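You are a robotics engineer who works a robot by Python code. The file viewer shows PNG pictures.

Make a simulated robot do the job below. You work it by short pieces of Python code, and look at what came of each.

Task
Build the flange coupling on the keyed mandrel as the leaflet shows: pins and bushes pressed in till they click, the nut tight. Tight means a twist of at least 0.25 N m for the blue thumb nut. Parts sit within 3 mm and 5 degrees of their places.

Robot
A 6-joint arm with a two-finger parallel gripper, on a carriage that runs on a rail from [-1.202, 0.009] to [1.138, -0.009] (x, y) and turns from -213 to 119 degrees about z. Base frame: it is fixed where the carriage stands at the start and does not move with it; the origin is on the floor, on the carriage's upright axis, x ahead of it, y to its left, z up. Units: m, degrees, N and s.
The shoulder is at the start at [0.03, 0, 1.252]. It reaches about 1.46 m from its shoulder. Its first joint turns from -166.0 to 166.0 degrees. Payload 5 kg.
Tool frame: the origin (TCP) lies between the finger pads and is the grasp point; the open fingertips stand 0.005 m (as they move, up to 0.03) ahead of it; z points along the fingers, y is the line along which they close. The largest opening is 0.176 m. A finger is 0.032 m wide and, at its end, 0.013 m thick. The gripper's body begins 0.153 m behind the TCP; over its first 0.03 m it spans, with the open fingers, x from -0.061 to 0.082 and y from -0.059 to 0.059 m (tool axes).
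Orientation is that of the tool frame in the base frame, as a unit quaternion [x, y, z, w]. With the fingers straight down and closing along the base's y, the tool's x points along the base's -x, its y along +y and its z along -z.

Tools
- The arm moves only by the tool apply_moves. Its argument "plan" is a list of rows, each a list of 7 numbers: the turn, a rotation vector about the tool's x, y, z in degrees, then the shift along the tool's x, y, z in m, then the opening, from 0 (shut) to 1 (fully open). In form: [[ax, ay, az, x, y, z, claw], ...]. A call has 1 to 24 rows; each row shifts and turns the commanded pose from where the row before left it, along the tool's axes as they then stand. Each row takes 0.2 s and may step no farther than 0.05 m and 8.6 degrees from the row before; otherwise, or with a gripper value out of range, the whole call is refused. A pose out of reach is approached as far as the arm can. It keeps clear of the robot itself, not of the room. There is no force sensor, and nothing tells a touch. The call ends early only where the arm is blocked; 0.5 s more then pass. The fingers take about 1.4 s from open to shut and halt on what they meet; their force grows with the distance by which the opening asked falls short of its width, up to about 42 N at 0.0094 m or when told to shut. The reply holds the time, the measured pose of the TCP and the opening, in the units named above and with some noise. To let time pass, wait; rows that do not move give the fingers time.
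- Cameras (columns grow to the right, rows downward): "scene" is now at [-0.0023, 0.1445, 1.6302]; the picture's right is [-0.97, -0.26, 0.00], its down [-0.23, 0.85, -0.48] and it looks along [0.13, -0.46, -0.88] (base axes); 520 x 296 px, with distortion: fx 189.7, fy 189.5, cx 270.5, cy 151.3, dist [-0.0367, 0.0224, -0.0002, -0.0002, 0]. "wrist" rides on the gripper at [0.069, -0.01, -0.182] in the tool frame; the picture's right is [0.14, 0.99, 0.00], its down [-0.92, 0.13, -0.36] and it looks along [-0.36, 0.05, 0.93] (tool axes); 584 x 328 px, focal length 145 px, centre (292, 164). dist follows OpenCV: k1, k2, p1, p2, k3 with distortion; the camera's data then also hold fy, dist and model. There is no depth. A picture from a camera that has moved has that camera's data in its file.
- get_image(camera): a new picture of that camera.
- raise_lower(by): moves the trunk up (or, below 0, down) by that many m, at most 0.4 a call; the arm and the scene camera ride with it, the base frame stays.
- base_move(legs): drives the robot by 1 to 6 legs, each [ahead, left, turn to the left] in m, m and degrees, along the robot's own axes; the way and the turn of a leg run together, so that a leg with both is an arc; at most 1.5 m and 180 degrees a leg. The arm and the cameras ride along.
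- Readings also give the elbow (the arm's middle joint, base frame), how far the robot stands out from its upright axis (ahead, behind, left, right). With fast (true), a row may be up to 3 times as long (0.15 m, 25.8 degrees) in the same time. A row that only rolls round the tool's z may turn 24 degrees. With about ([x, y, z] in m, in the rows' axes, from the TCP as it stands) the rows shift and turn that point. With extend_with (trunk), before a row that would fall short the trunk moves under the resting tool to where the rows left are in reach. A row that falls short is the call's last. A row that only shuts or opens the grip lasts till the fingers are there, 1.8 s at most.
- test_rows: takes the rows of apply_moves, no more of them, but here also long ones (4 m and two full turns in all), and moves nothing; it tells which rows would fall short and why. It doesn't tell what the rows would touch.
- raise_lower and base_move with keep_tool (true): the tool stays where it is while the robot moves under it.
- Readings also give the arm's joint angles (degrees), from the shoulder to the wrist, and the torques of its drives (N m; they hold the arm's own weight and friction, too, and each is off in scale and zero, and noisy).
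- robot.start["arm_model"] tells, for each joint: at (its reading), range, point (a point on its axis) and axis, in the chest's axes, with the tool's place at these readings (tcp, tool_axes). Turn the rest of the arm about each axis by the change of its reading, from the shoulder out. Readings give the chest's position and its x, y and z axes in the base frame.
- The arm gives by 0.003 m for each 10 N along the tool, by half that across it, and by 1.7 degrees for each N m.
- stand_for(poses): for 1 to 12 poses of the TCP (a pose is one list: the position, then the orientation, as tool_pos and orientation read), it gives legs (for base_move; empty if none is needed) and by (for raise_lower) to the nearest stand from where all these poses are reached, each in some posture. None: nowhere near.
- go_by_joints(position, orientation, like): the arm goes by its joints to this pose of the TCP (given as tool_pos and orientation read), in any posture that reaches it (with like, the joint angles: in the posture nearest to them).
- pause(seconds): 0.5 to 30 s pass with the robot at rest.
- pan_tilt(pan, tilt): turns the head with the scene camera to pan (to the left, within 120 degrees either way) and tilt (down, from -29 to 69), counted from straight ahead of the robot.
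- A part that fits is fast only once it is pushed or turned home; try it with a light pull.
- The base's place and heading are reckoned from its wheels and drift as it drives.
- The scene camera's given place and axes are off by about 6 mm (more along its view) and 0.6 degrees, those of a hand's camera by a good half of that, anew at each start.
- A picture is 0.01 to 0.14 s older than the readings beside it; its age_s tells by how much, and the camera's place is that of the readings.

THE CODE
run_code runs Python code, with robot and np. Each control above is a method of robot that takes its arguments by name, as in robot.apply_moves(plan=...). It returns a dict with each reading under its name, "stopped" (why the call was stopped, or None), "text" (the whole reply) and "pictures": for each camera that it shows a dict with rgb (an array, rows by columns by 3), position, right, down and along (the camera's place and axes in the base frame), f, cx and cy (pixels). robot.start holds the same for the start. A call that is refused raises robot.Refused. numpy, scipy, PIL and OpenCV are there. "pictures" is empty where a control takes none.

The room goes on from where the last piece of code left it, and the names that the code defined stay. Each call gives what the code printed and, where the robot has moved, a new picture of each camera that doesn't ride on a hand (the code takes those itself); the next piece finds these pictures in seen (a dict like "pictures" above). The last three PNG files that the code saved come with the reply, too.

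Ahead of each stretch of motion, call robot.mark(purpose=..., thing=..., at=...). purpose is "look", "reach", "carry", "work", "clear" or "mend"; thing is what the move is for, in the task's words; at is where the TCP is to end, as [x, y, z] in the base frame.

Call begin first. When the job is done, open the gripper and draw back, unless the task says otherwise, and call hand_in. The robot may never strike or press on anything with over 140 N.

Request:
begin()

```text
The code runs in /workdir/runs/start0.
clock: 0.0
tool_pos: [-0.3356, -0.5424, 1.201]
orientation: [0.0, 1.0, 0.0, 0.0]
gripper_width: 0.1758
joint angles: [124.0, 22.5, 0.0, 112.5, 0.0, 44.9, -124.0]
joint torques: [1.86, -59.53, 0.02, -21.8, 0.53, -0.83, 0.3]
elbow: [-0.1333, -0.242, 1.8352]
trunk travel left (down, up): [-0.219, 0.131]
robot x, y, heading: [0.0005, 0.0056, -0.2]
stands out: [1.369, 1.433, 0.265, 0.663]
chest position: [-0.0011, 0.0005, 1.2524]
chest axes: [[1.0, 0.0, 0.0], [0.0, 1.0, 0.0], [0.0, 0.0, 1.0]]
head pan, tilt: [-74.9, 61.3]
at 0 s; pictures: scene
```

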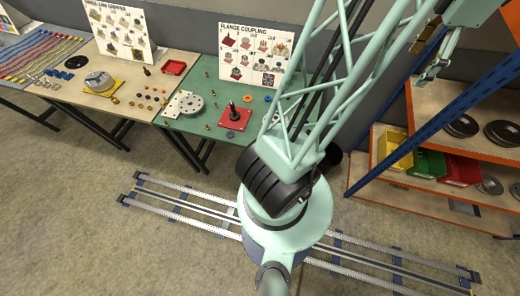

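```python
from PIL import Image
import cv2, json
print({k:v for k,v in robot.start.items() if k not in('pictures','text')})
def save(p,name,s=3,crop=None):
    im=p['rgb']
    if crop: im=im[crop[1]:crop[3],crop[0]:crop[2]]
    Image.fromarray(im).resize((int(im.shape[1]*s),int(im.shape[0]*s)),Image.LANCZOS).save(name)
a=robot.get_image(camera='scene'); b=robot.get_image(camera='wrist')
print(a['text']); print(b['text'])
S0=a['pictures']['scene']; W0=b['pictures']['wrist']
print({k:v for k,v in S0.items() if k!='rgb'}); print({k:v for k,v in W0.items() if k!='rgb'})
save(S0,'s.png',3); save(W0,'w.png',3); save(S0,'s2.png',8,(150,15,320,150))
```

```text
{'stopped': None, 'clock': 0.0, 'tool_pos': [-0.3356, -0.5424, 1.201], 'orientation': [0.0, 1.0, 0.0, 0.0], 'gripper_width': 0.1758, 'joint angles': [124.0, 22.5, 0.0, 112.5, 0.0, 44.9, -124.0], 'joint torques': [1.86, -59.53, 0.02, -21.8, 0.53, -0.83, 0.3], 'elbow': [-0.1333, -0.242, 1.8352], 'trunk travel left (down, up)': [-0.219, 0.131], 'robot x, y, heading': [0.0005, 0.0056, -0.2], 'stands out': [1.369, 1.433, 0.265, 0.663], 'chest position': [-0.0011, 0.0005, 1.2524], 'chest axes': [[1.0, 0.0, 0.0], [0.0, 1.0, 0.0], [0.0, 0.0, 1.0]], 'head pan, tilt': [-74.9, 61.3], 'arm_model': {'at': [123.97, 22.54, 0.0, 112.51, -0.01, 44.94, -123.97], 'range': [[-164.0, 164.0], [-84.0, 118.0], [0.0, 0.0], [2.0, 147.0], [-164.0, 164.0], [-115.0, 115.0], [-172.0, 172.0]], 'point': [[0.03, 0.0, -0.178], [0.03, 0.0, 0.0], [-0.0117, -0.0619, 0.18], [-0.1324, -0.2409, 0.5827], [-0.2096, -0.3556, 0.508], [-0.3359, -0.543, 0.2816], [-0.3359, -0.543, 0.2116]], 'axis': [[0.0, 0.0, -1.0], [0.8293, -0.5588, 0.0], [0.0, 0.0, 0.0], [0.8293, -0.5588, 0.0], [-0.3948, -0.5859, -0.7077], [0.8293, -0.5587, -0.0001], [-0.0001, 0.0, -1.0]], 'slides':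 [False, False, False, False, False, False, False], 'tcp': [-0.3359, -0.543, -0.0514], 'tool_axes': [[-1.0, 0.0, 0.0001], [0.0, 1.0, 0.0], [-0.0001, 0.0, -1.0]]}}
taken
taken
{'position': array([-0.0023,  0.1445,  1.6302]), 'right': array([-0.9653, -0.2612,  0.    ]), 'down': array([-0.2292,  0.847 , -0.4796]), 'along': array([ 0.1253, -0.463 , -0.8775]), 'f': 189.7, 'cx': 270.5, 'cy': 151.3, 'fy': 189.5, 'dist': array([-0.0367,  0.0224, -0.0002, -0.0002,  0.    ]), 'model': 'radial', 'age_s': 0.019}
{'position': array([-0.4052, -0.5532,  1.3837]), 'right': array([-0.1372,  0.9905,  0.    ]), 'down': array([0.9235, 0.1279, 0.3617]), 'along': array([ 0.3583,  0.0495, -0.9323]), 'f': 145.1, 'cx': 292.0, 'cy': 164.0, 'age_s': 0.03}
at 0 s; pictures: s.png, w.png, s2.png
```

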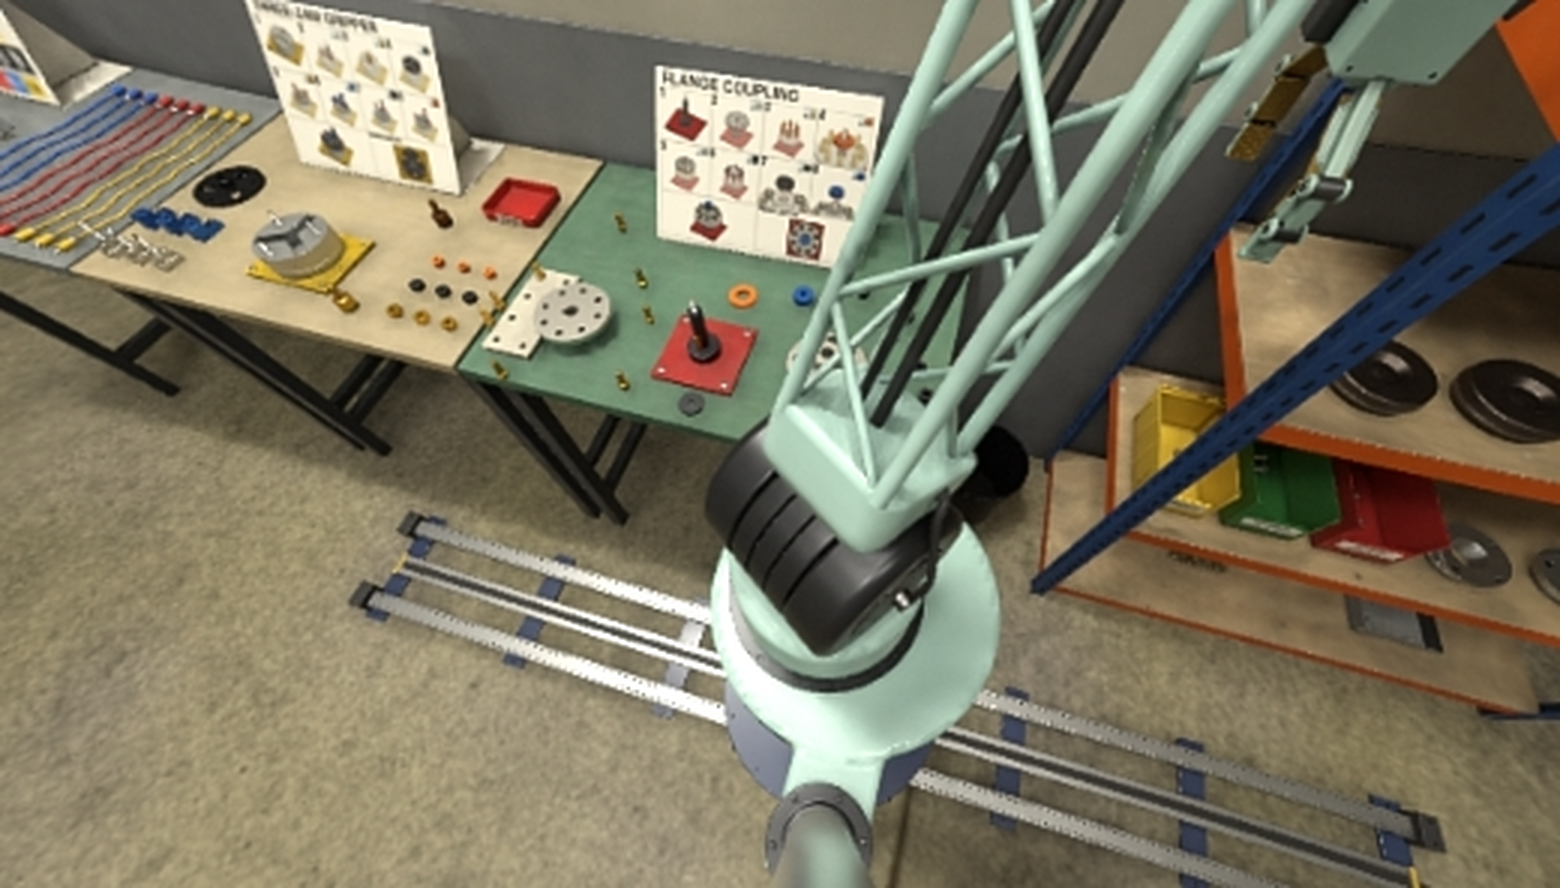

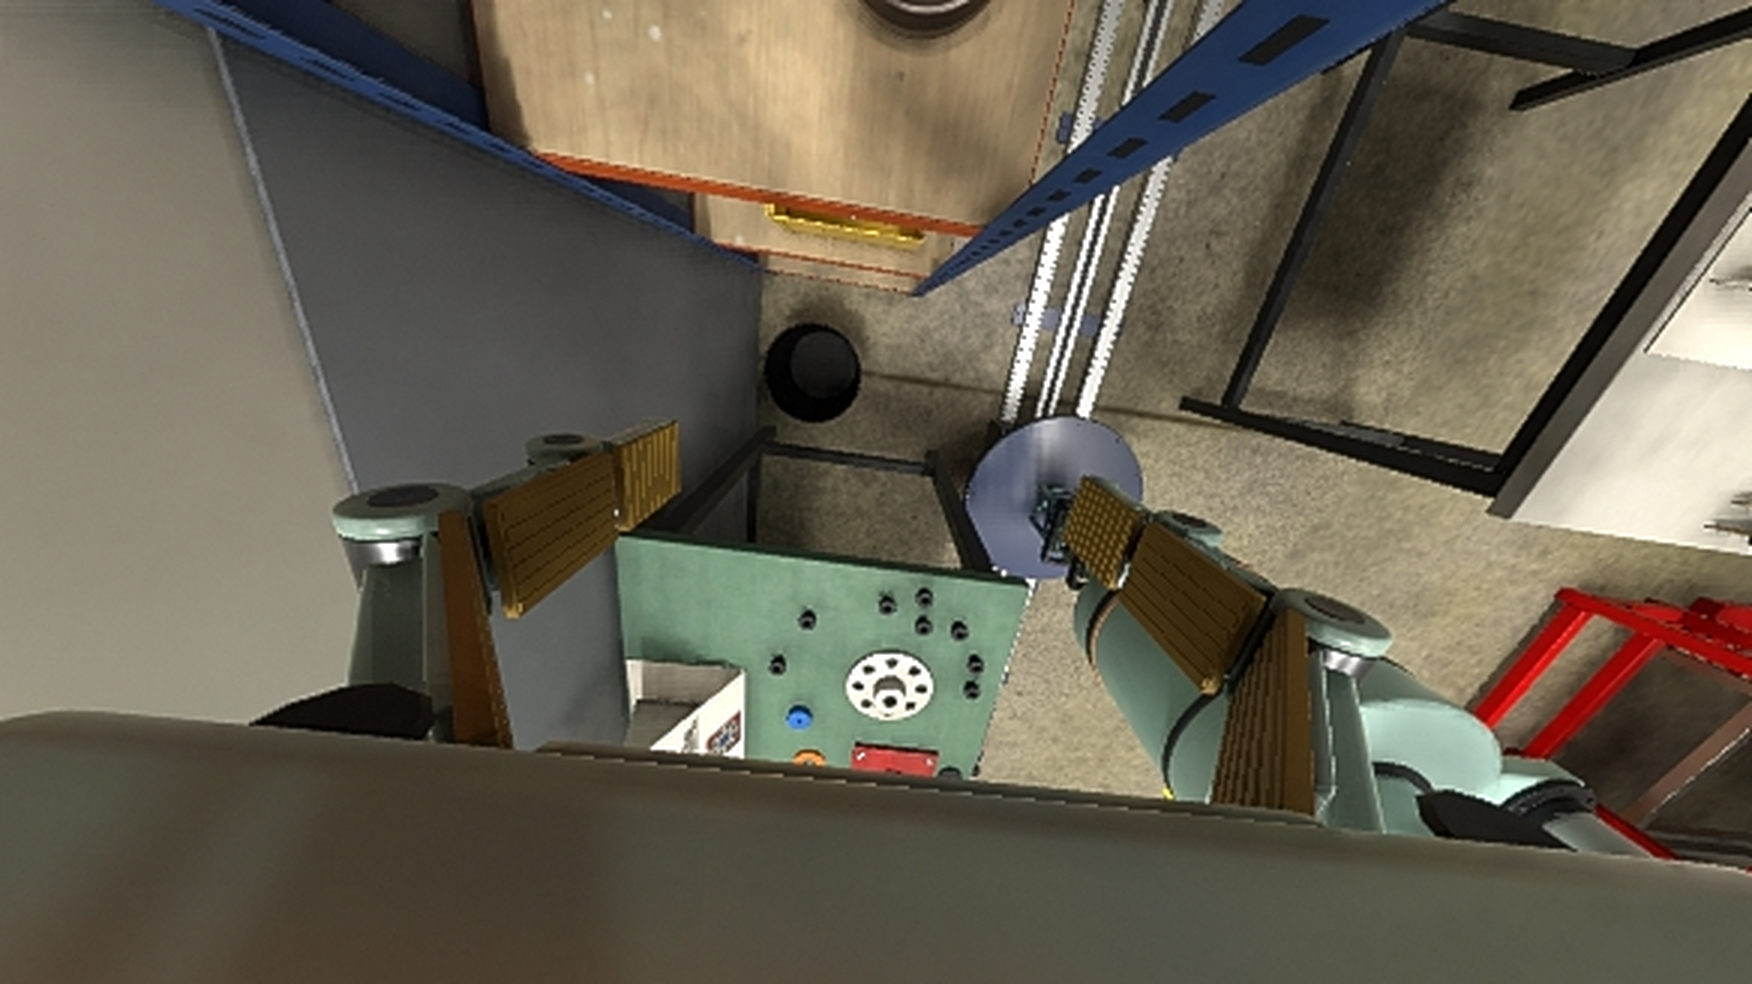

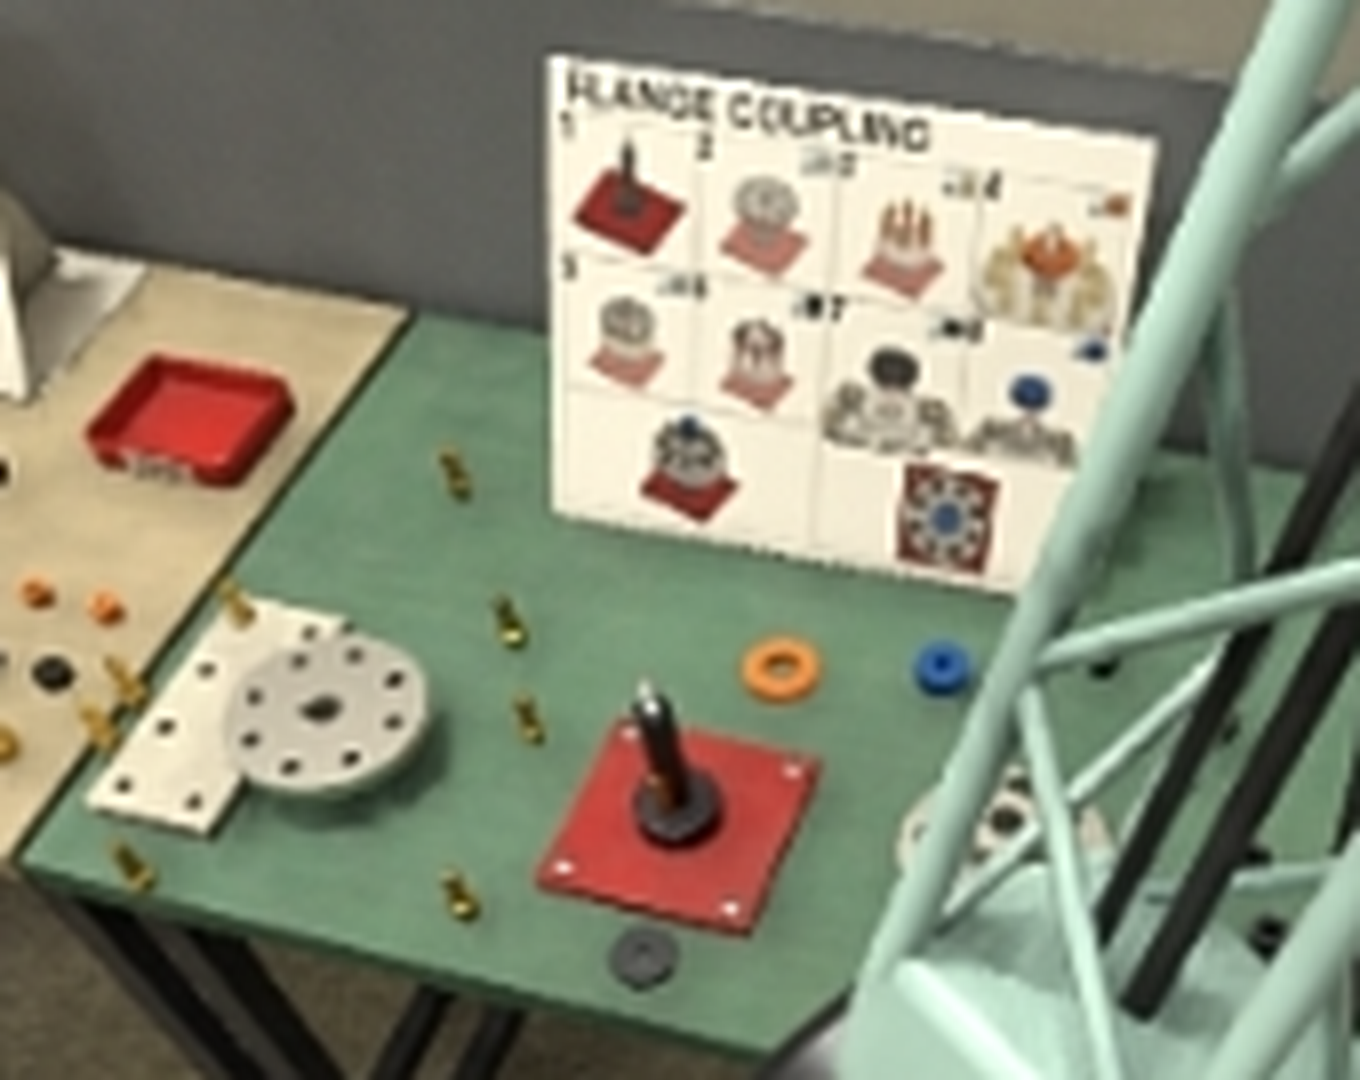

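```python
from scipy.spatial.transform import Rotation as Rot
np.set_printoptions(precision=4,suppress=True,linewidth=160)
def ray(p,u,v):
    f=p['f']; fy=p.get('fy',f)
    if 'dist' in p:
        K=np.array([[f,0,p['cx']],[0,fy,p['cy']],[0,0,1]])
        x,y=cv2.undistortPoints(np.array([[[u,v]]],float),K,np.array(p['dist']))[0,0]
    else: x,y=(u-p['cx'])/f,(v-p['cy'])/fy
    d=np.array(p['along'])+x*np.array(p['right'])+y*np.array(p['down'])
    return np.array(p['position']),d/np.linalg.norm(d)
def onz(p,u,v,z):
    o,d=ray(p,u,v); return o+d*(z-o[2])/d[2]
def proj(p,X):
    X=np.atleast_2d(X)-p['position']
    z=X@p['along']; x=X@p['right']/z; y=X@p['down']/z
    if 'dist' in p:
        k1,k2,p1,p2,k3=p['dist']; r2=x*x+y*y; g=1+k1*r2+k2*r2**2+k3*r2**3
        x,y=x*g+2*p1*x*y+p2*(r2+2*x*x), y*g+p1*(r2+2*y*y)+2*p2*x*y
    return np.stack([p['cx']+p['f']*x,p['cy']+p.get('fy',p['f'])*y],-1)
def tri(obs):
    A=np.zeros((3,3));b=np.zeros(3);rs=[]
    for p,u,v in obs:
        o,d=ray(p,u,v);M=np.eye(3)-np.outer(d,d);A+=M;b+=M@o;rs.append((M,o))
    X=np.linalg.solve(A,b); return X,[round(float(np.linalg.norm(M@(X-o))),4) for M,o in rs]
print('nut',tri([(S0,150+942/8,15+665/8),(W0,799/3,717/3)]))
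print('plate corner screw',tri([(S0,150+792/8,15+770/8),(W0,861/3,755/3)]))
print('plate corner screw',tri([(S0,150+731/8,15+908/8),(W0,930/3,761/3)]))
for z in (0.78,):
  for n,(u,v) in dict(mandrel=(678,805),ring=(780,665),washer=(643,957),fl1=(325,710),p1=(460,490),p2=(513,635),p3=(531,732),p4=(463,905),p5=(140,880),p6=(243,615),p7=(135,690),p8=(103,738),leafL=(555,512),leafR=(1020,595),corner=(20,862),c2=(415,315)).items():
    print(n,onz(S0,150+u/8,15+v/8,z))
save(W0,'w.png',8,(200,170,350,270))
```

```text
nut (array([ 0.2145, -0.5953,  0.8447]), [0.0017, 0.0017])
plate corner screw (array([ 0.2882, -0.4813,  0.8425]), [0.0036, 0.0036])
plate corner screw (array([ 0.2883, -0.3609,  0.8431]), [0.0016, 0.0016])
mandrel [ 0.3768 -0.475   0.78  ]
ring [ 0.3494 -0.6223  0.78  ]
washer [ 0.354  -0.3465  0.78  ]
fl1 [ 0.6639 -0.4921  0.78  ]
p1 [ 0.6668 -0.7399  0.78  ]
p2 [ 0.5582 -0.5991  0.78  ]
p3 [ 0.5058 -0.5116  0.78  ]
p4 [ 0.4893 -0.3544  0.78  ]
p5 [ 0.7177 -0.3155  0.78  ]
p6 [ 0.7717 -0.5652  0.78  ]
p7 [ 0.8134 -0.4735  0.78  ]
p8 [ 0.8119 -0.4248  0.78  ]
leafL [ 0.5805 -0.7353  0.78  ]
leafR [ 0.1921 -0.7414  0.78  ]
corner [ 0.8086 -0.3075  0.78  ]
c2 [ 0.8035 -0.9431  0.78  ]
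at 0 s; pictures: w.png
```

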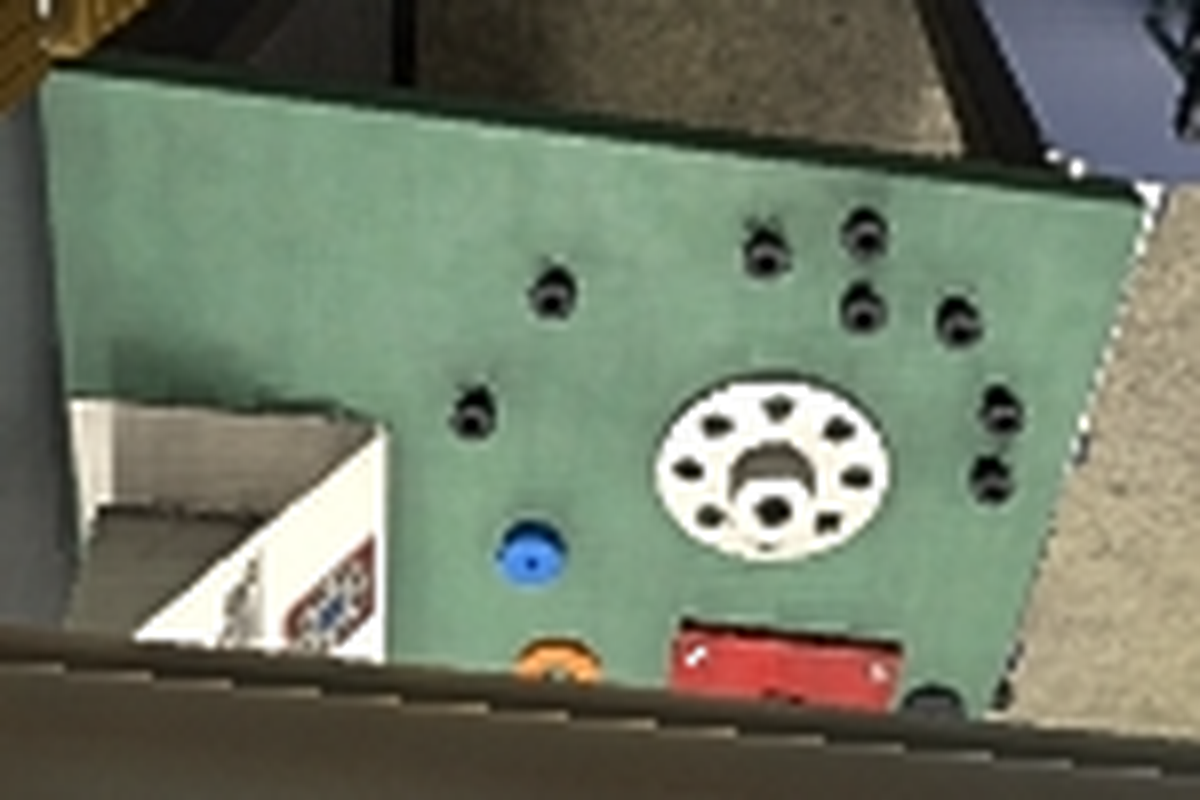

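```python
import time
z=0.835
for n,(u,v) in dict(mandrel=(678,805),ring=(780,665),washer=(643,957),fl1=(325,710),p1=(460,490),p2=(513,635),p3=(531,732),p4=(463,905),p5=(140,880),p6=(243,615),p7=(135,690),p8=(103,738),leafL=(555,512),leafR=(1020,595),corner=(20,862),c2=(415,315)).items():
    print(n,onz(S0,150+u/8,15+v/8,z))
for n,(u,v) in dict(b1=(553,295),b2=(473,415),b3=(765,255),b4=(865,235),b5=(863,308),b6=(958,322),b7=(1000,412),b8=(992,480),fl2=(772,468),nut=(532,553),leafR=(385,428),tc1=(1140,205),tc2=(50,72)).items():
    print(n,onz(W0,200+u/8,170+v/8,0.845))
print('leaf top', [onz(S0,150+550/8,15+55/8,zz) for zz in (1.05,1.1,1.15)])
print('post',onz(W0,920/3,293/3,0.0), onz(S0,1040/3,588/3,0.0))
AM=robot.start['arm_model']
def fk(q,chest=np.array([0,0,1.2524])):
    R=np.eye(3);t=np.zeros(3);pts=[]
    for i in range(7):
        ax=np.array(AM['axis'][i]); p=np.array(AM['point'][i]); pts.append(R@p+t+chest)
        if np.linalg.norm(ax)<.5: continue
        Ri=Rot.from_rotvec(ax/np.linalg.norm(ax)*np.radians(q[i]-AM['at'][i])).as_matrix()
        t=t+R@(p-Ri@p); R=R@Ri
    return R@np.array(AM['tcp'])+t+chest, R@np.array(AM['tool_axes']).T, pts
for q4 in (2,20,140,147):
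    P,R,pts=fk([0,20,0,q4,0,0,0]); print(q4,np.linalg.norm(pts[5]-pts[1]))
```

```text
mandrel [ 0.3522 -0.435   0.835 ]
ring [ 0.3267 -0.5726  0.835 ]
washer [ 0.331  -0.3147  0.835 ]
fl1 [ 0.6208 -0.4509  0.835 ]
p1 [ 0.6235 -0.6827  0.835 ]
p2 [ 0.5219 -0.551   0.835 ]
p3 [ 0.4729 -0.4691  0.835 ]
p4 [ 0.4575 -0.3222  0.835 ]
p5 [ 0.6712 -0.2858  0.835 ]
p6 [ 0.7217 -0.5193  0.835 ]
p7 [ 0.7607 -0.4335  0.835 ]
p8 [ 0.7592 -0.388   0.835 ]
leafL [ 0.5428 -0.6784  0.835 ]
leafR [ 0.1795 -0.6841  0.835 ]
corner [ 0.7562 -0.2783  0.835 ]
c2 [ 0.7514 -0.8728  0.835 ]
b1 [ 0.0208 -0.5981  0.845 ]
b2 [ 0.1128 -0.6379  0.845 ]
b3 [-0.0221 -0.484   0.845 ]
b4 [-0.0426 -0.4315  0.845 ]
b5 [ 0.0057 -0.4239  0.845 ]
b6 [ 0.0078 -0.3688  0.845 ]
b7 [ 0.068 -0.331  0.845]
b8 [ 0.1197 -0.3244  0.845 ]
fl2 [ 0.1286 -0.4575  0.845 ]
nut [ 0.217  -0.5954  0.845 ]
leafR [ 0.1297 -0.6889  0.845 ]
tc1 [-0.0821 -0.2868  0.845 ]
tc2 [-0.0832 -0.8678  0.845 ]
leaf top [array([ 0.5832, -0.8942,  1.05  ]), array([ 0.5327, -0.8047,  1.1   ]), array([ 0.4823, -0.7152,  1.15  ])]
post [-0.5032 -0.4383  0.    ] [-0.5278 -0.4595  0.    ]
2 1.12139475784462
20 1.1190432274074404
140 0.4970417868477209
147 0.43938733113626566
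at 0 s; pictures: none, as the robot has not moved
```

```python
for i in range(4):
    b=robot.get_image(camera='wrist'); p=b['pictures']['wrist']; print({k:v for k,v in b.items() if k not in('pictures',)},p['position'],p['right'],p['along'])
def onx(p,u,v,x):
    o,d=ray(p,u,v); return o+d*(x-o[0])/d[0]
print(onz(W0,200+385/8,170+428/8,0.83), onz(S0,150+555/8,15+512/8,0.83))
print(onx(S0,150+550/8,15+55/8,0.547), onx(S0,150+1157/8,15+140/8,0.144), onx(W0,200+135/8,170+638/8,0.144))
R0=Rot.from_quat([0,1,0,0])
def Rdown(yaw,pitch=0):
    # yaw: direction of tool -x ; pitch leans the fingers toward that direction
    return Rot.from_euler('z',yaw,degrees=True)*Rot.from_euler('y',-pitch,degrees=True)*R0
class C: pass
cmd=C(); cmd.p=np.array(robot.start['tool_pos']); cmd.R=Rot.from_quat(robot.start['orientation']); cmd.g=1.0; cmd.yaw=0.; cmd.pitch=0.
WMAX=0.176
def rows_from(poses):
    p,R=cmd.p.copy(),cmd.R; rows=[]
    for (q,Q,g) in poses:
        rv=(R.inv()*Q).as_rotvec(degrees=True); sh=R.inv().apply(q-p)
        rows.append([float(x) for x in (*rv,*sh,min(1,max(0,g)))]); p,R=q,Q
    return rows
def path(wps,blend=0.04,vmax=0.046,wmax=8.2,ease=True):
    # wps: list of (x,y,z,yaw,pitch,g); rounded corners, eased ends
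    P=[np.array([*cmd.p,cmd.yaw,cmd.pitch,cmd.g])]+[np.array(w,float) for w in wps]
    def L(a,b): return max(np.linalg.norm(b[:3]-a[:3])/vmax,np.hypot(b[3]-a[3],b[4]-a[4])/wmax,1e-9)
    pts=[P[0]]
    for i in range(1,len(P)-1):
        a,b,c=P[i-1],P[i],P[i+1]
        fa=min(0.5,blend/max(np.linalg.norm(b[:3]-a[:3]),1e-6)); fc=min(0.5,blend/max(np.linalg.norm(c[:3]-b[:3]),1e-6))
        s,e=b+(a-b)*fa,b+(c-b)*fc
        for t in np.linspace(0,1,21): pts.append((1-t)**2*s+2*t*(1-t)*b+t*t*e)
    pts.append(P[-1]); pts=np.array(pts)
    s=np.r_[0,np.cumsum([L(a,b) for a,b in zip(pts[:-1],pts[1:])])]; T=s[-1]
    n=1
    while True:
        w=np.ones(n)
        if ease and n>=3: w[0]=0.55; w[-1]=0.4
        if ease and n>=5: w[-2]=0.75
        if w.sum()>=T: break
        n+=1
    ss=np.cumsum(w)/w.sum()*T
    return [np.array([np.interp(x,s,pts[:,k]) for k in range(6)]) for x in ss]
def toposes(st): return [(s[:3].copy(),Rdown(s[3],s[4]),s[5]) for s in st]
LOG=[]
def run(st,quiet=False,**kw):
    r=None
    for i in range(0,len(st),24):
        part=st[i:i+24]; ps=toposes(part)
        r=robot.apply_moves(plan=rows_from(ps),**kw)
        cmd.p,cmd.R,cmd.g=ps[-1]; cmd.yaw,cmd.pitch=part[-1][3],part[-1][4]
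        LOG.append((cmd.p.copy(),cmd.R,cmd.g,{k:v for k,v in r.items() if k not in('pictures','text')}))
        if r['stopped']: print('STOPPED',r['text']); break
    cmd.last=r
    if not quiet: rep(r)
    return r
def rep(r):
    e=(Rot.from_quat(r['orientation'])*cmd.R.inv()).as_rotvec(degrees=True)
    print('t',r['clock'],'pos',r['tool_pos'],'err mm',np.round((np.array(r['tool_pos'])-cmd.p)*1000,1),'rot err',np.round(e,2),'w',r['gripper_width'],'q',r['joint angles'],'tq',r['joint torques'],'chest',r['chest position'][2])
def test(st):
    for i in range(0,1):
        print(len(st),robot.test_rows(plan=rows_from(toposes(st[:24])))['text'])
CAM=np.array([0.069,-0.01,-0.182])
n=np.array([0,0.866,0.5]); up=np.array([0,-0.5,0.866])
cam=np.array([0.345,-0.83,1.086])-0.035*up+0.26*n
Rl=Rdown(-90,40); tcp=cam-Rl.apply(CAM); print(tcp,Rl.apply([0,0,1]))
st=path([(0.1,-0.66,1.2,-55,24,1),(*tcp,-90,40,1)],blend=0.2); test(st)
```

```text
{'stopped': None, 'text': 'taken', 'taken': ''} [-0.4052 -0.5532  1.3837] [-0.1372  0.9905  0.    ] [ 0.3583  0.0495 -0.9323]
{'stopped': None, 'text': 'taken', 'taken': ''} [-0.4052 -0.5532  1.3837] [-0.1372  0.9905  0.    ] [ 0.3583  0.0495 -0.9323]
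{'stopped': None, 'text': 'taken', 'taken': ''} [-0.4052 -0.5532  1.3837] [-0.1372  0.9905  0.    ] [ 0.3583  0.0495 -0.9323]
{'stopped': None, 'text': 'taken', 'taken': ''} [-0.4052 -0.5532  1.3837] [-0.1372  0.9905  0.    ] [ 0.3583  0.0495 -0.9323]
[ 0.1446 -0.6927  0.83  ] [ 0.5462 -0.6836  0.83  ]
[ 0.547  -0.8301  1.0858] [ 0.144  -0.8886  1.057 ] [ 0.144  -0.7716  0.979 ]
[ 0.355  -0.7572  1.0906] [ 0.     -0.6428 -0.766 ]
18 would fall short: row 15, 16, 17, 18 (row 15: joint 4 at its end (1 is at the shoulder); short by 0.041 m and 5.0 degrees; another posture of the arm reaches the last pose; with extend_with the robot looks for a place from which the rows are in reach)
at 0 s; pictures: scene
```

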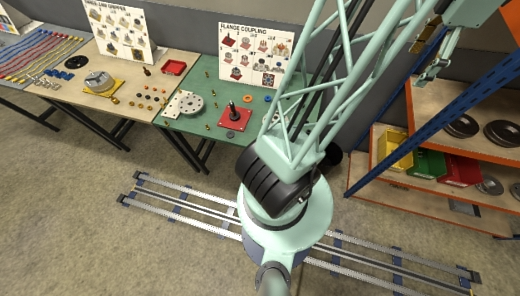

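```python
from scipy.optimize import least_squares
IDX=[0,1,3,4,5,6]
def ik(p,R,q0,chest=np.array([0,0,1.2524])):
    q0=np.array(q0,float)
    def f(x):
        q=q0.copy(); q[IDX]=x; P,Rm,_=fk(q,chest)
        return np.r_[(P-p)*100,Rot.from_matrix(Rm@R.as_matrix().T).as_rotvec()*30]
    s=least_squares(f,q0[IDX]); q=q0.copy(); q[IDX]=s.x; return q,np.linalg.norm(s.fun)
def track(st,q=None,every=1,chest=np.array([0,0,1.2524])):
    q=np.array(q if q is not None else cmd.last['joint angles'],float)
    for i,s in enumerate(st):
        q,e=ik(s[:3],Rdown(s[3],s[4]),q,chest)
        if i%every==0 or i==len(st)-1: print(i,np.round(s,3),np.round(q[IDX],0),round(e,2))
    return q
cmd.last=robot.start
q=track(st)
```

```text
0 [-0.312 -0.549  1.201 -2.974  1.298  1.   ] [ 123.   22.  113.    2.   45. -121.] 0.0
1 [-0.269 -0.56   1.201 -8.382  3.658  1.   ] [ 120.   22.  114.    5.   46. -115.] 0.0
2 [ -0.226  -0.572   1.201 -13.79    6.017   1.   ] [ 117.   21.  115.    8.   45. -109.] 0.0
3 [ -0.184  -0.583   1.201 -19.198   8.377   1.   ] [ 115.   21.  117.   12.   44. -104.] 0.0
4 [ -0.141  -0.595   1.201 -24.605  10.737   1.   ] [112.  20. 118.  16.  43. -99.] 0.0
5 [ -0.098  -0.607   1.2   -30.013  13.097   1.   ] [109.  19. 120.  20.  40. -94.] 0.0
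6 [ -0.055  -0.618   1.2   -35.43   15.464   1.   ] [106.  19. 121.  25.  37. -89.] 0.0
7 [ -0.012  -0.63    1.198 -40.866  17.85    1.   ] [102.  18. 123.  29.  33. -85.] 0.0
8 [  0.03   -0.643   1.194 -46.317  20.253   1.   ] [ 98.  18. 125.  35.  29. -81.] 0.0
9 [  0.072  -0.656   1.188 -51.774  22.671   1.   ] [ 94.  18. 126.  41.  23. -78.] 0.0
10 [  0.114  -0.669   1.181 -57.227  25.101   1.   ] [ 89.  19. 128.  49.  17. -77.] 0.0
11 [  0.155  -0.682   1.171 -62.659  27.538   1.   ] [ 84.  20. 129.  63.  11. -82.] 0.0
12 [  0.195  -0.696   1.158 -68.047  29.973   1.   ] [  79.   22.  129.   98.    6. -107.] 0.0
13 [  0.234  -0.711   1.143 -73.364  32.395   1.   ] [  74.   25.  129.  176.    6. -176.] 0.0
14 [  0.272  -0.726   1.126 -78.645  34.809   1.   ] [  69.   27.  128.  209.   11. -201.] 0.0
15 [  0.311  -0.74    1.11  -83.926  37.224   1.   ] [  64.   31.  126.  225.   17. -208.] 0.0
16 [  0.34   -0.751   1.097 -87.887  39.034   1.   ] [  61.   33.  124.  234.   21. -210.] 0.0
17 [  0.355  -0.757   1.091 -90.     40.      1.   ] [  59.   35.  122.  238.   23. -211.] 0.0
at 0 s; pictures: none, as the robot has not moved
```

```python
p0=cmd.p.copy()
for dz in (-0.15,-0.2):
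    cmd.p=p0+[0,0,dz]
    st=path([(0.1,-0.64,1.10,-55,22,1),(*tcp,-90,40,1)],blend=0.2)
    q=track(st,every=3,chest=np.array([0,0,1.2524+dz]))
    for nm,P in dict(mand=(0.352,-0.435,1.0),fl=(0.6,-0.43,0.88),p7=(0.76,-0.43,0.87),wash=(0.331,-0.315,0.855),fl2=(0.135,-0.457,0.88)).items():
        print(nm,np.round(ik(np.array(P),Rdown(-45),[45,20,0,110,0,50,0],np.array([0,0,1.2524+dz]))[0],0))
cmd.p=p0
```

```text
0 [-0.312 -0.548  1.054 -2.937  1.175  1.   ] [ 123.   22.  113.    1.   46. -121.] 0.0
3 [ -0.185  -0.576   1.068 -18.956   7.582   1.   ] [ 115.   19.  116.   11.   46. -103.] 0.0
6 [ -0.059  -0.605   1.082 -34.982  14.01    1.   ] [105.  16. 120.  20.  41. -86.] 0.0
9 [  0.067  -0.639   1.092 -51.141  20.862   1.   ] [ 94.  14. 124.  29.  30. -67.] 0.0
12 [  0.19   -0.682   1.096 -67.442  28.455   1.   ] [ 79.  15. 125.  25.  13. -35.] 0.0
15 [  0.309  -0.736   1.092 -83.75   36.786   1.   ] [ 64.  20. 121. -72.  12.  88.] 0.0
17 [  0.355  -0.757   1.091 -90.     40.      1.   ] [ 59.  23. 117. -80.  20. 104.] 0.0
mand [ 53.  18.   0. 129.  -0.  33.  -8.]
fl [ 37.  37.   0. 111.  -0.  31.   8.]
p7 [30. 46.  0. 92. -0. 42. 14.]
wash [ 46.  28.   0. 146.  -0.   5.  -1.]
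fl2 [ 77.  26.   0. 142.  -0.  12. -32.]
0 [-0.313 -0.548  1.006 -2.912  1.165  1.   ] [ 123.   22.  113.    1.   46. -121.] 0.0
3 [ -0.187  -0.576   1.035 -18.796   7.518   1.   ] [ 115.   18.  115.   10.   48. -103.] 0.0
6 [ -0.061  -0.604   1.063 -34.69   13.89    1.   ] [106.  14. 118.  19.  44. -84.] 0.0
9 [  0.065  -0.638   1.085 -50.816  20.714   1.   ] [ 94.  11. 121.  25.  35. -62.] 0.0
12 [  0.189  -0.682   1.096 -67.225  28.346   1.   ] [ 80.  11. 122.  18.  20. -28.] 0.0
15 [  0.309  -0.736   1.092 -83.69   36.755   1.   ] [ 64.  17. 118. -50.  15.  65.] 0.0
17 [  0.355  -0.757   1.091 -90.     40.      1.   ] [ 59.  20. 115. -65.  21.  88.] 0.0
mand [ 53.  15.   0. 126.  -0.  39.  -8.]
fl [ 37.  34.   0. 110.  -0.  36.   8.]
p7 [30. 43.  0. 91. -0. 46. 14.]
wash [ 46.  22.   0. 145.  -0.  13.  -1.]
fl2 [ 77.  21.   0. 140.  -0.  19. -32.]
at 0 s; pictures: none, as the robot has not moved
```

```python
Rl=Rdown(-90,37); cam=np.array([0.345,-0.83,1.086])-0.03*up+0.26*n; tcp=cam-Rl.apply(CAM); print(tcp)
robot.mark(purpose='look',thing='leaflet',at=[float(x) for x in tcp])
r=robot.raise_lower(by=-0.2); print(r['text'])
cmd.p=p0+[0,0,-0.2]; cmd.last=r; rep(r)
st=path([(0.1,-0.63,1.09,-55,20,1),(*tcp,-90,37,1)],blend=0.2); test(st)
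```

```text
[ 0.355  -0.7545  1.0862]
clock: 2.8
tool_pos: [-0.3356, -0.5433, 1.0009]
orientation: [0.0, 1.0, -0.001, -0.001]
gripper_width: 0.1758
joint angles: [124.0, 22.4, 0.0, 112.5, 0.0, 45.0, -124.0]
joint torques: [1.15, -58.87, -0.33, -21.77, 0.27, -0.83, 0.32]
elbow: [-0.1324, -0.2411, 1.6363]
trunk travel left (down, up): [-0.019, 0.331]
robot x, y, heading: [0.0005, 0.0056, -0.2]
stands out: [1.369, 1.433, 0.265, 0.663]
chest position: [-0.0001, 0.0006, 1.0519]
chest axes: [[1.0, 0.0, 0.0], [0.0, 1.0, 0.0001], [0.0, -0.0001, 1.0]]
head pan, tilt: [-74.9, 61.4]
t 2.8 pos [-0.3356, -0.5433, 1.0009] err mm [ 0.  -0.9 -0.1] rot err [-0.11  0.11  0.  ] w 0.1758 q [124.0, 22.4, 0.0, 112.5, 0.0, 45.0, -124.0] tq [1.15, -58.87, -0.33, -21.77, 0.27, -0.83, 0.32] chest 1.0519
18 every row is in reach
at 3 s; pictures: scene
```

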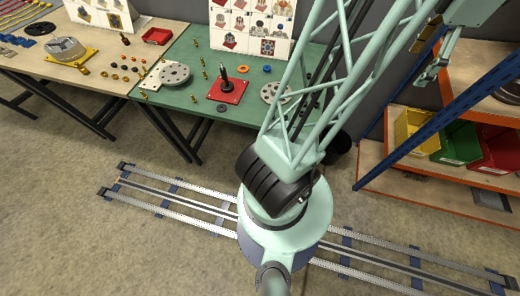

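```python
PICS={}
def snap(cam='wrist',name=None,n=4):
    acc=None
    for i in range(n):
        p=robot.get_image(camera=cam)['pictures'][cam]
        acc=p['rgb'].astype(np.float32) if acc is None else acc+p['rgb']
    p=dict(p); p['f32']=acc/n; p['rgb']=np.clip(np.round(acc/n),0,255).astype(np.uint8)
    p['cmd_p']=cmd.p.copy(); p['cmd_R']=cmd.R; p['read']={k:v for k,v in cmd.last.items() if k not in('pictures','text')}
    if name: PICS[name]=p
    return p
S1=snap('scene','S1'); W1=snap('wrist','W1')
save(S1,'s.png',8,(125,0,335,130)); save(W1,'w.png',3)
```

```text
at 3 s; pictures: s.png, w.png
```

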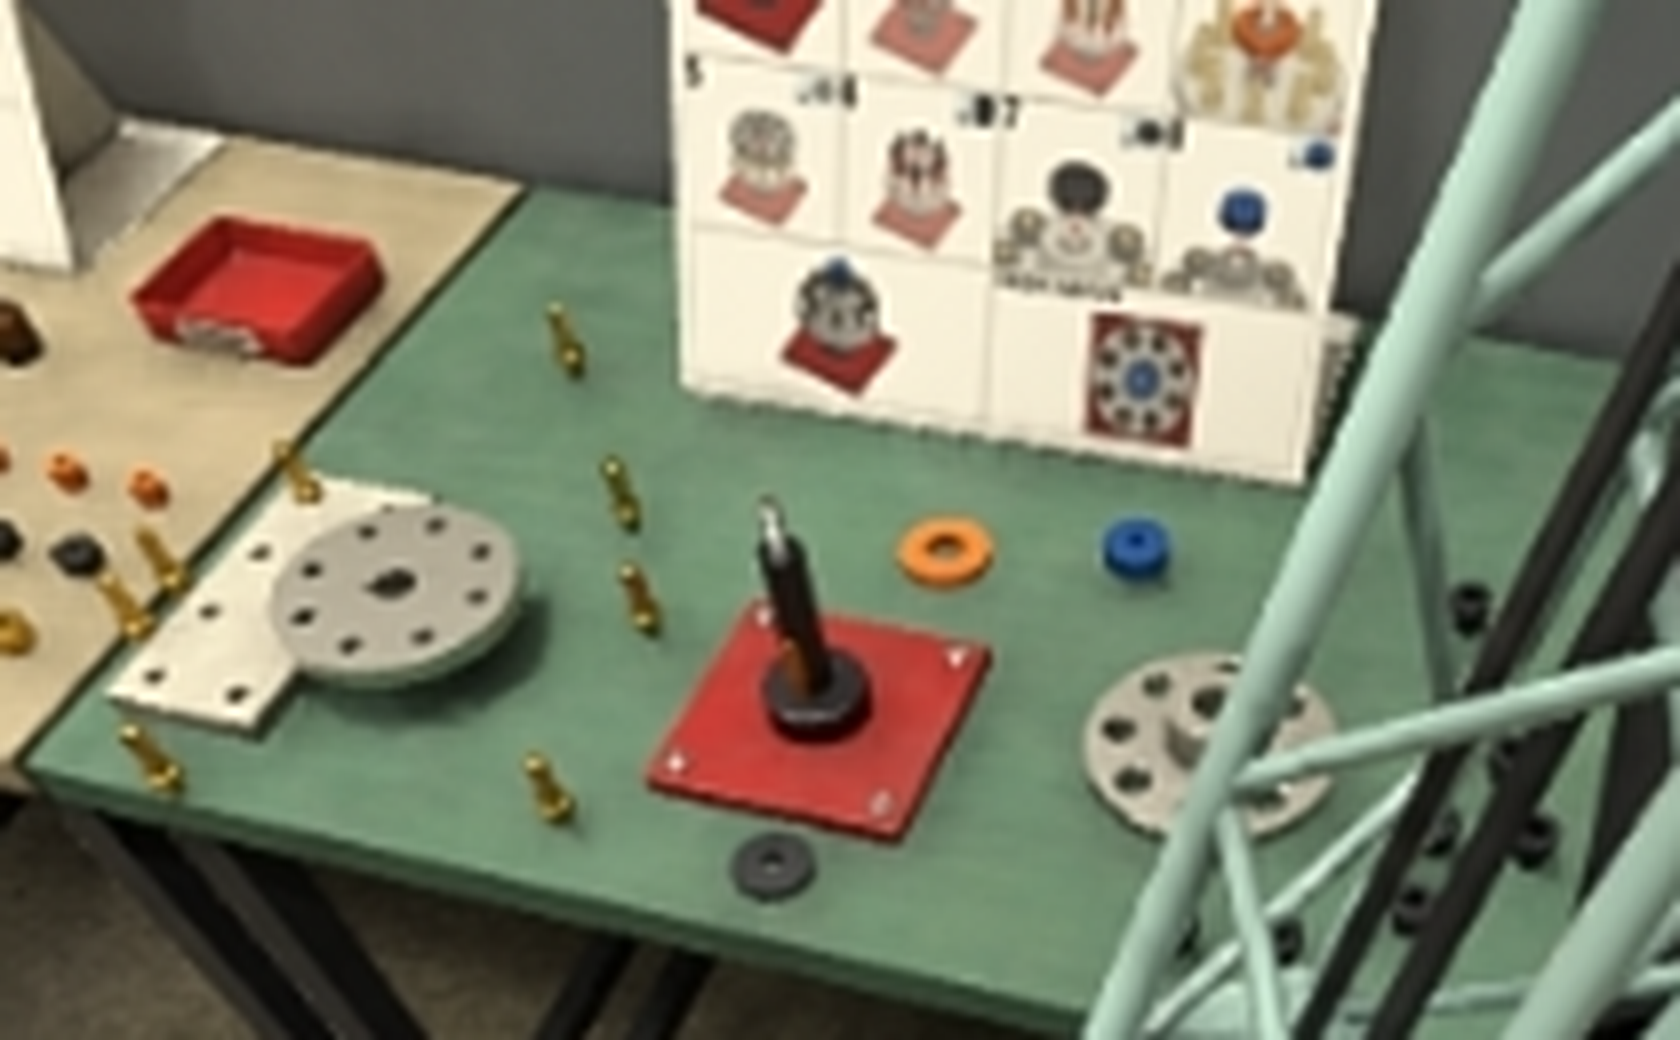

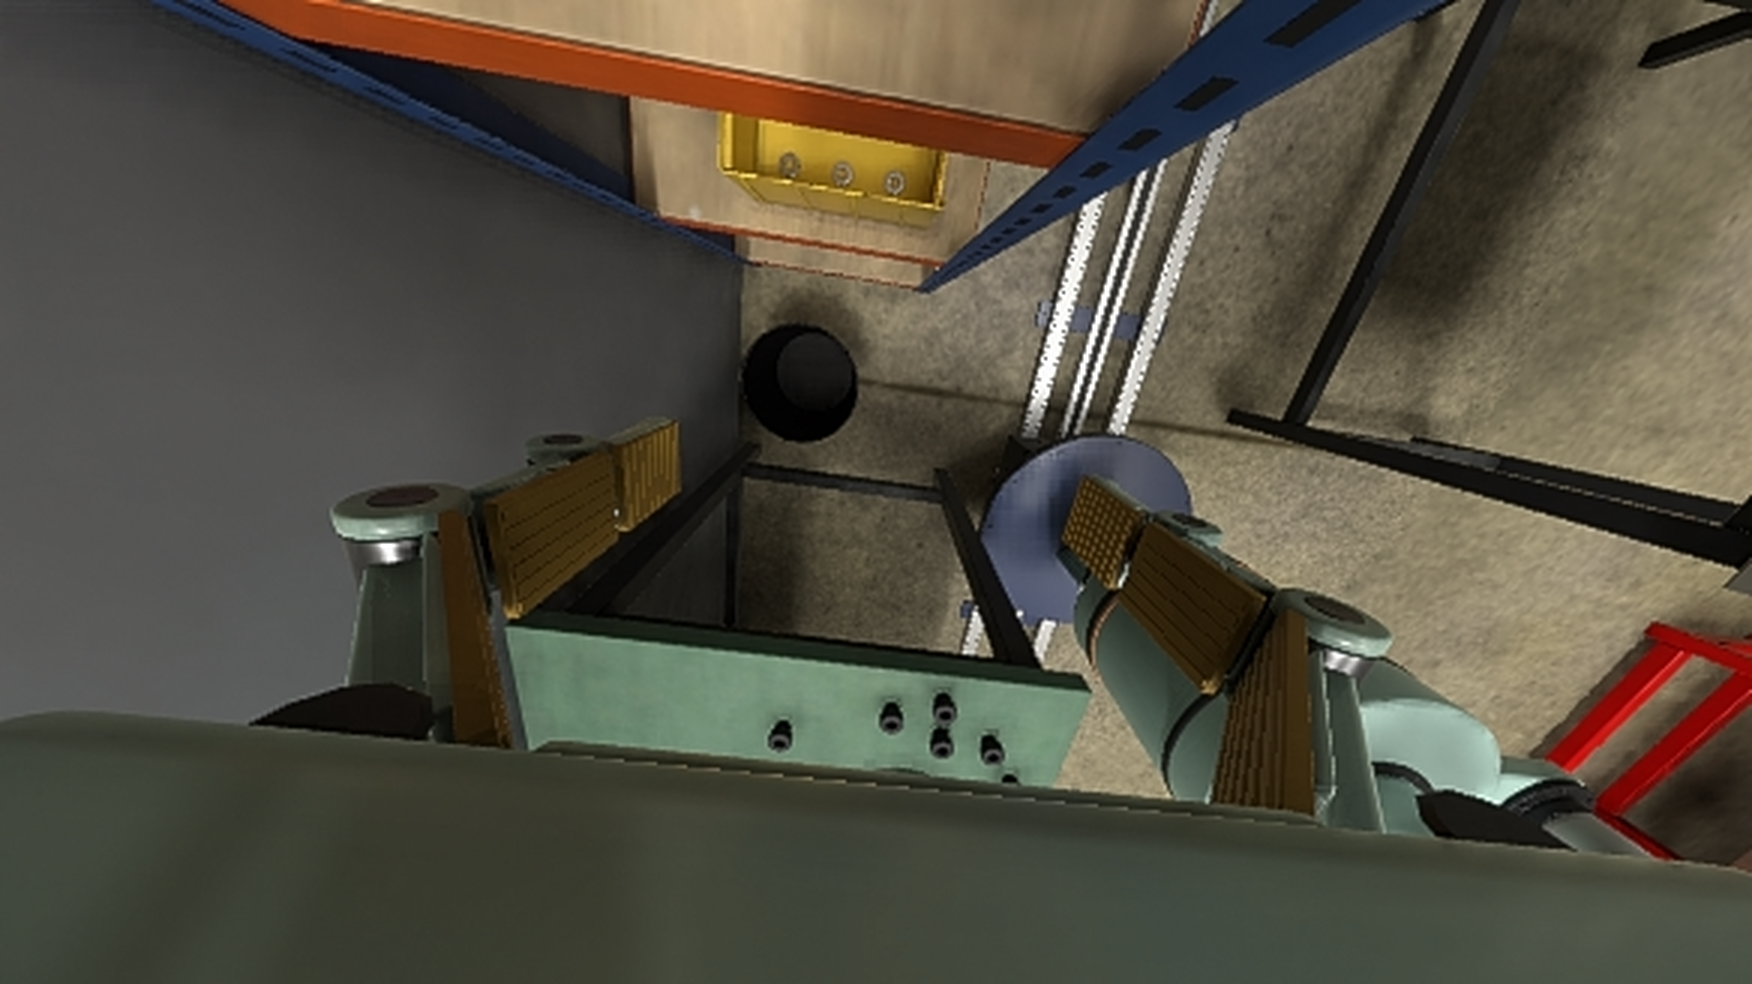

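```python
print(tri([(S0,150+570/8,15+268/8),(S1,125+692/8,70/8)]),tri([(S0,150+1093/8,15+350/8),(S1,125+1318/8,155/8)]),tri([(S0,150+1050/8,15+258/8),(S1,125+1265/8,35/8)]))
st=path([(0.1,-0.63,1.09,-55,20,1),(*tcp,-90,37,1)],blend=0.2)
mid=st[11]; print(mid)
run(path([tuple(st[6]),tuple(mid)],blend=0.2))
W2=snap('wrist','W2'); save(W2,'w.png',3)
```

```text
(array([ 0.5392, -0.7766,  0.9705]), [0.0007, 0.0007]) (array([ 0.1589, -0.7907,  0.9652]), [0.0001, 0.0001]) (array([ 0.1978, -0.8144,  1.0108]), [0.0007, 0.0007])
[  0.15    -0.6589   1.0858 -62.037   23.6574   1.    ]
t 5.8 pos [0.1495, -0.6589, 1.0859] err mm [-0.5 -0.   0.1] rot err [ 0.22  0.64 -0.09] w 0.1758 q [83.6, 11.3, 0.0, 122.0, 18.2, 25.9, -36.5] tq [0.19, -45.08, 0.02, -22.93, -0.35, -2.36, 0.93] chest 1.0527
at 6 s; pictures: scene, w.png
```

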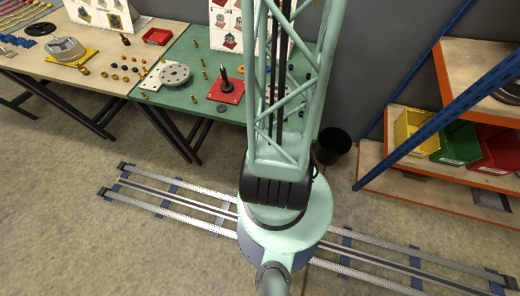

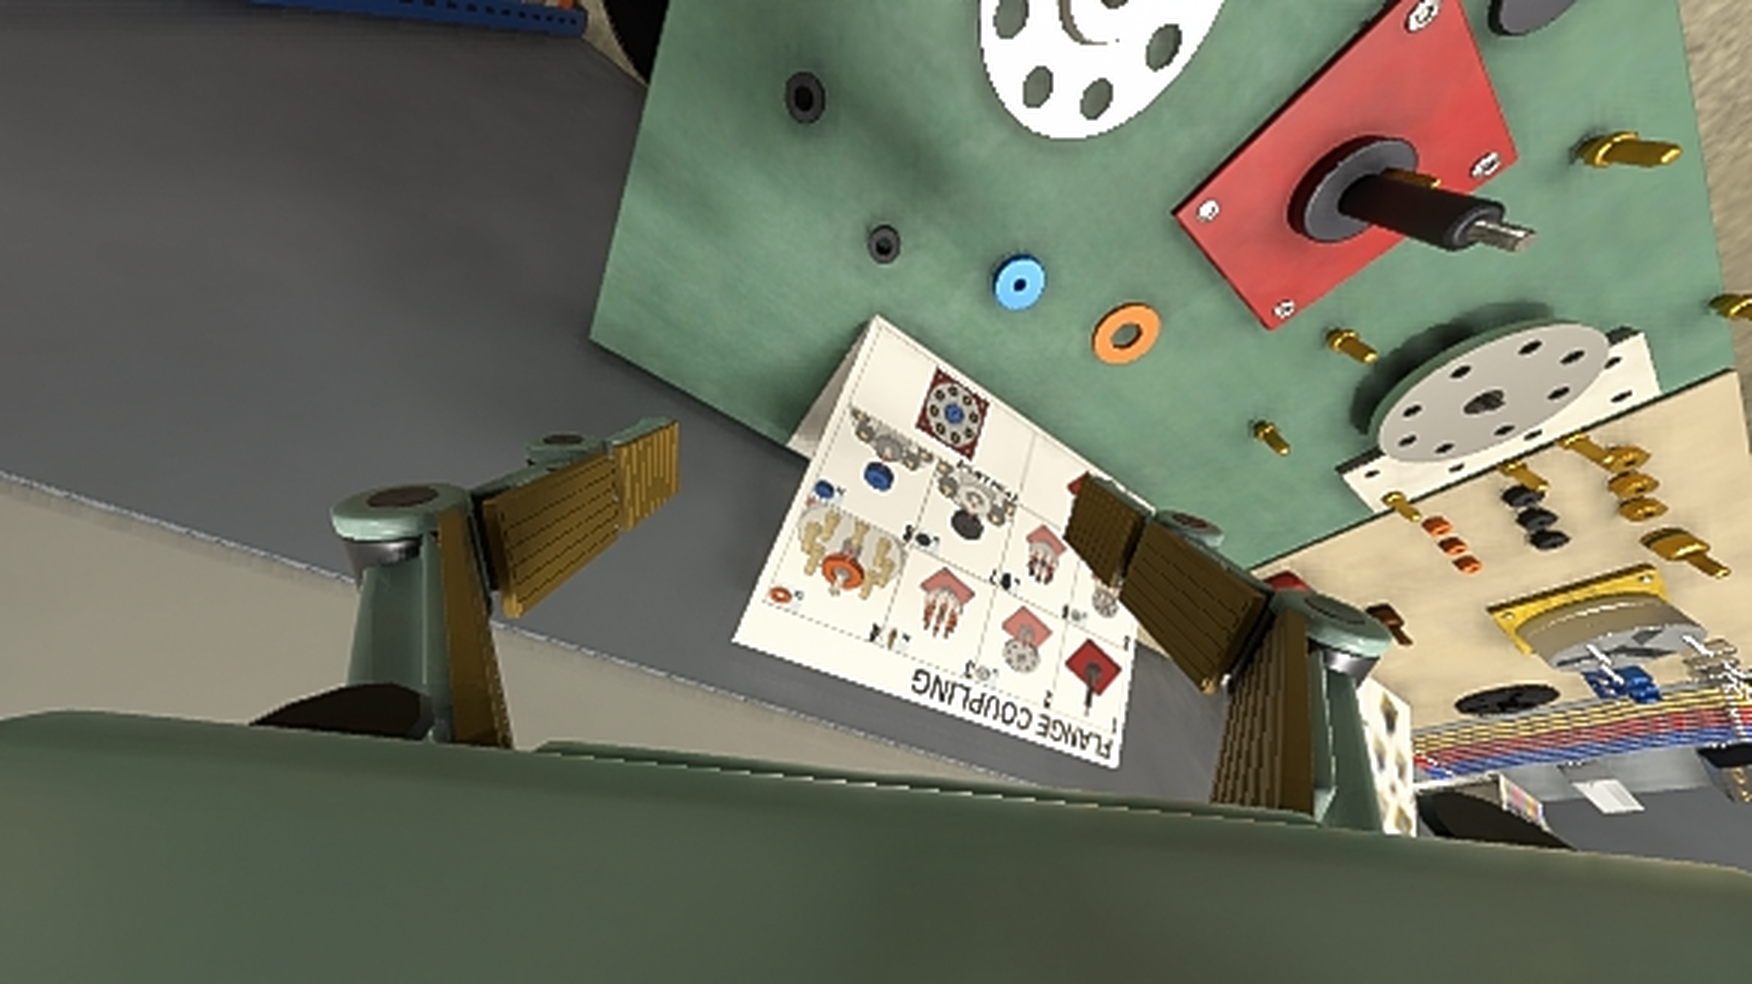

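```python
TL=tri([(S0,150+550/8,15+55/8),(W2,1117/3,768/3)]); TR=tri([(S0,150+1157/8,15+140/8),(W2,733/3,641/3)]); BR=tri([(S1,125+1303/8,483/8),(W2,877/3,316/3),(W0,200+385/8,170+428/8)])
print(TL,TR,BR)
print('mandrel top',tri([(S1,125+768/8,503/8),(W2,1527/3,238/3)]))
im=Image.fromarray(W2['rgb']).crop((235,95,395,265)).resize((1280,1360),Image.LANCZOS).rotate(180+20); im.save('w.png')
```

```text
(array([ 0.5332, -0.8053,  1.099 ]), [0.0006, 0.0006]) (array([ 0.1231, -0.7257,  1.144 ]), [0.0035, 0.0035]) (array([ 0.1436, -0.691 ,  0.8294]), [0.0092, 0.0087, 0.002])
mandrel top (array([ 0.3484, -0.4201,  0.9701]), [0.0061, 0.0061])
at 6 s; pictures: w.png
```

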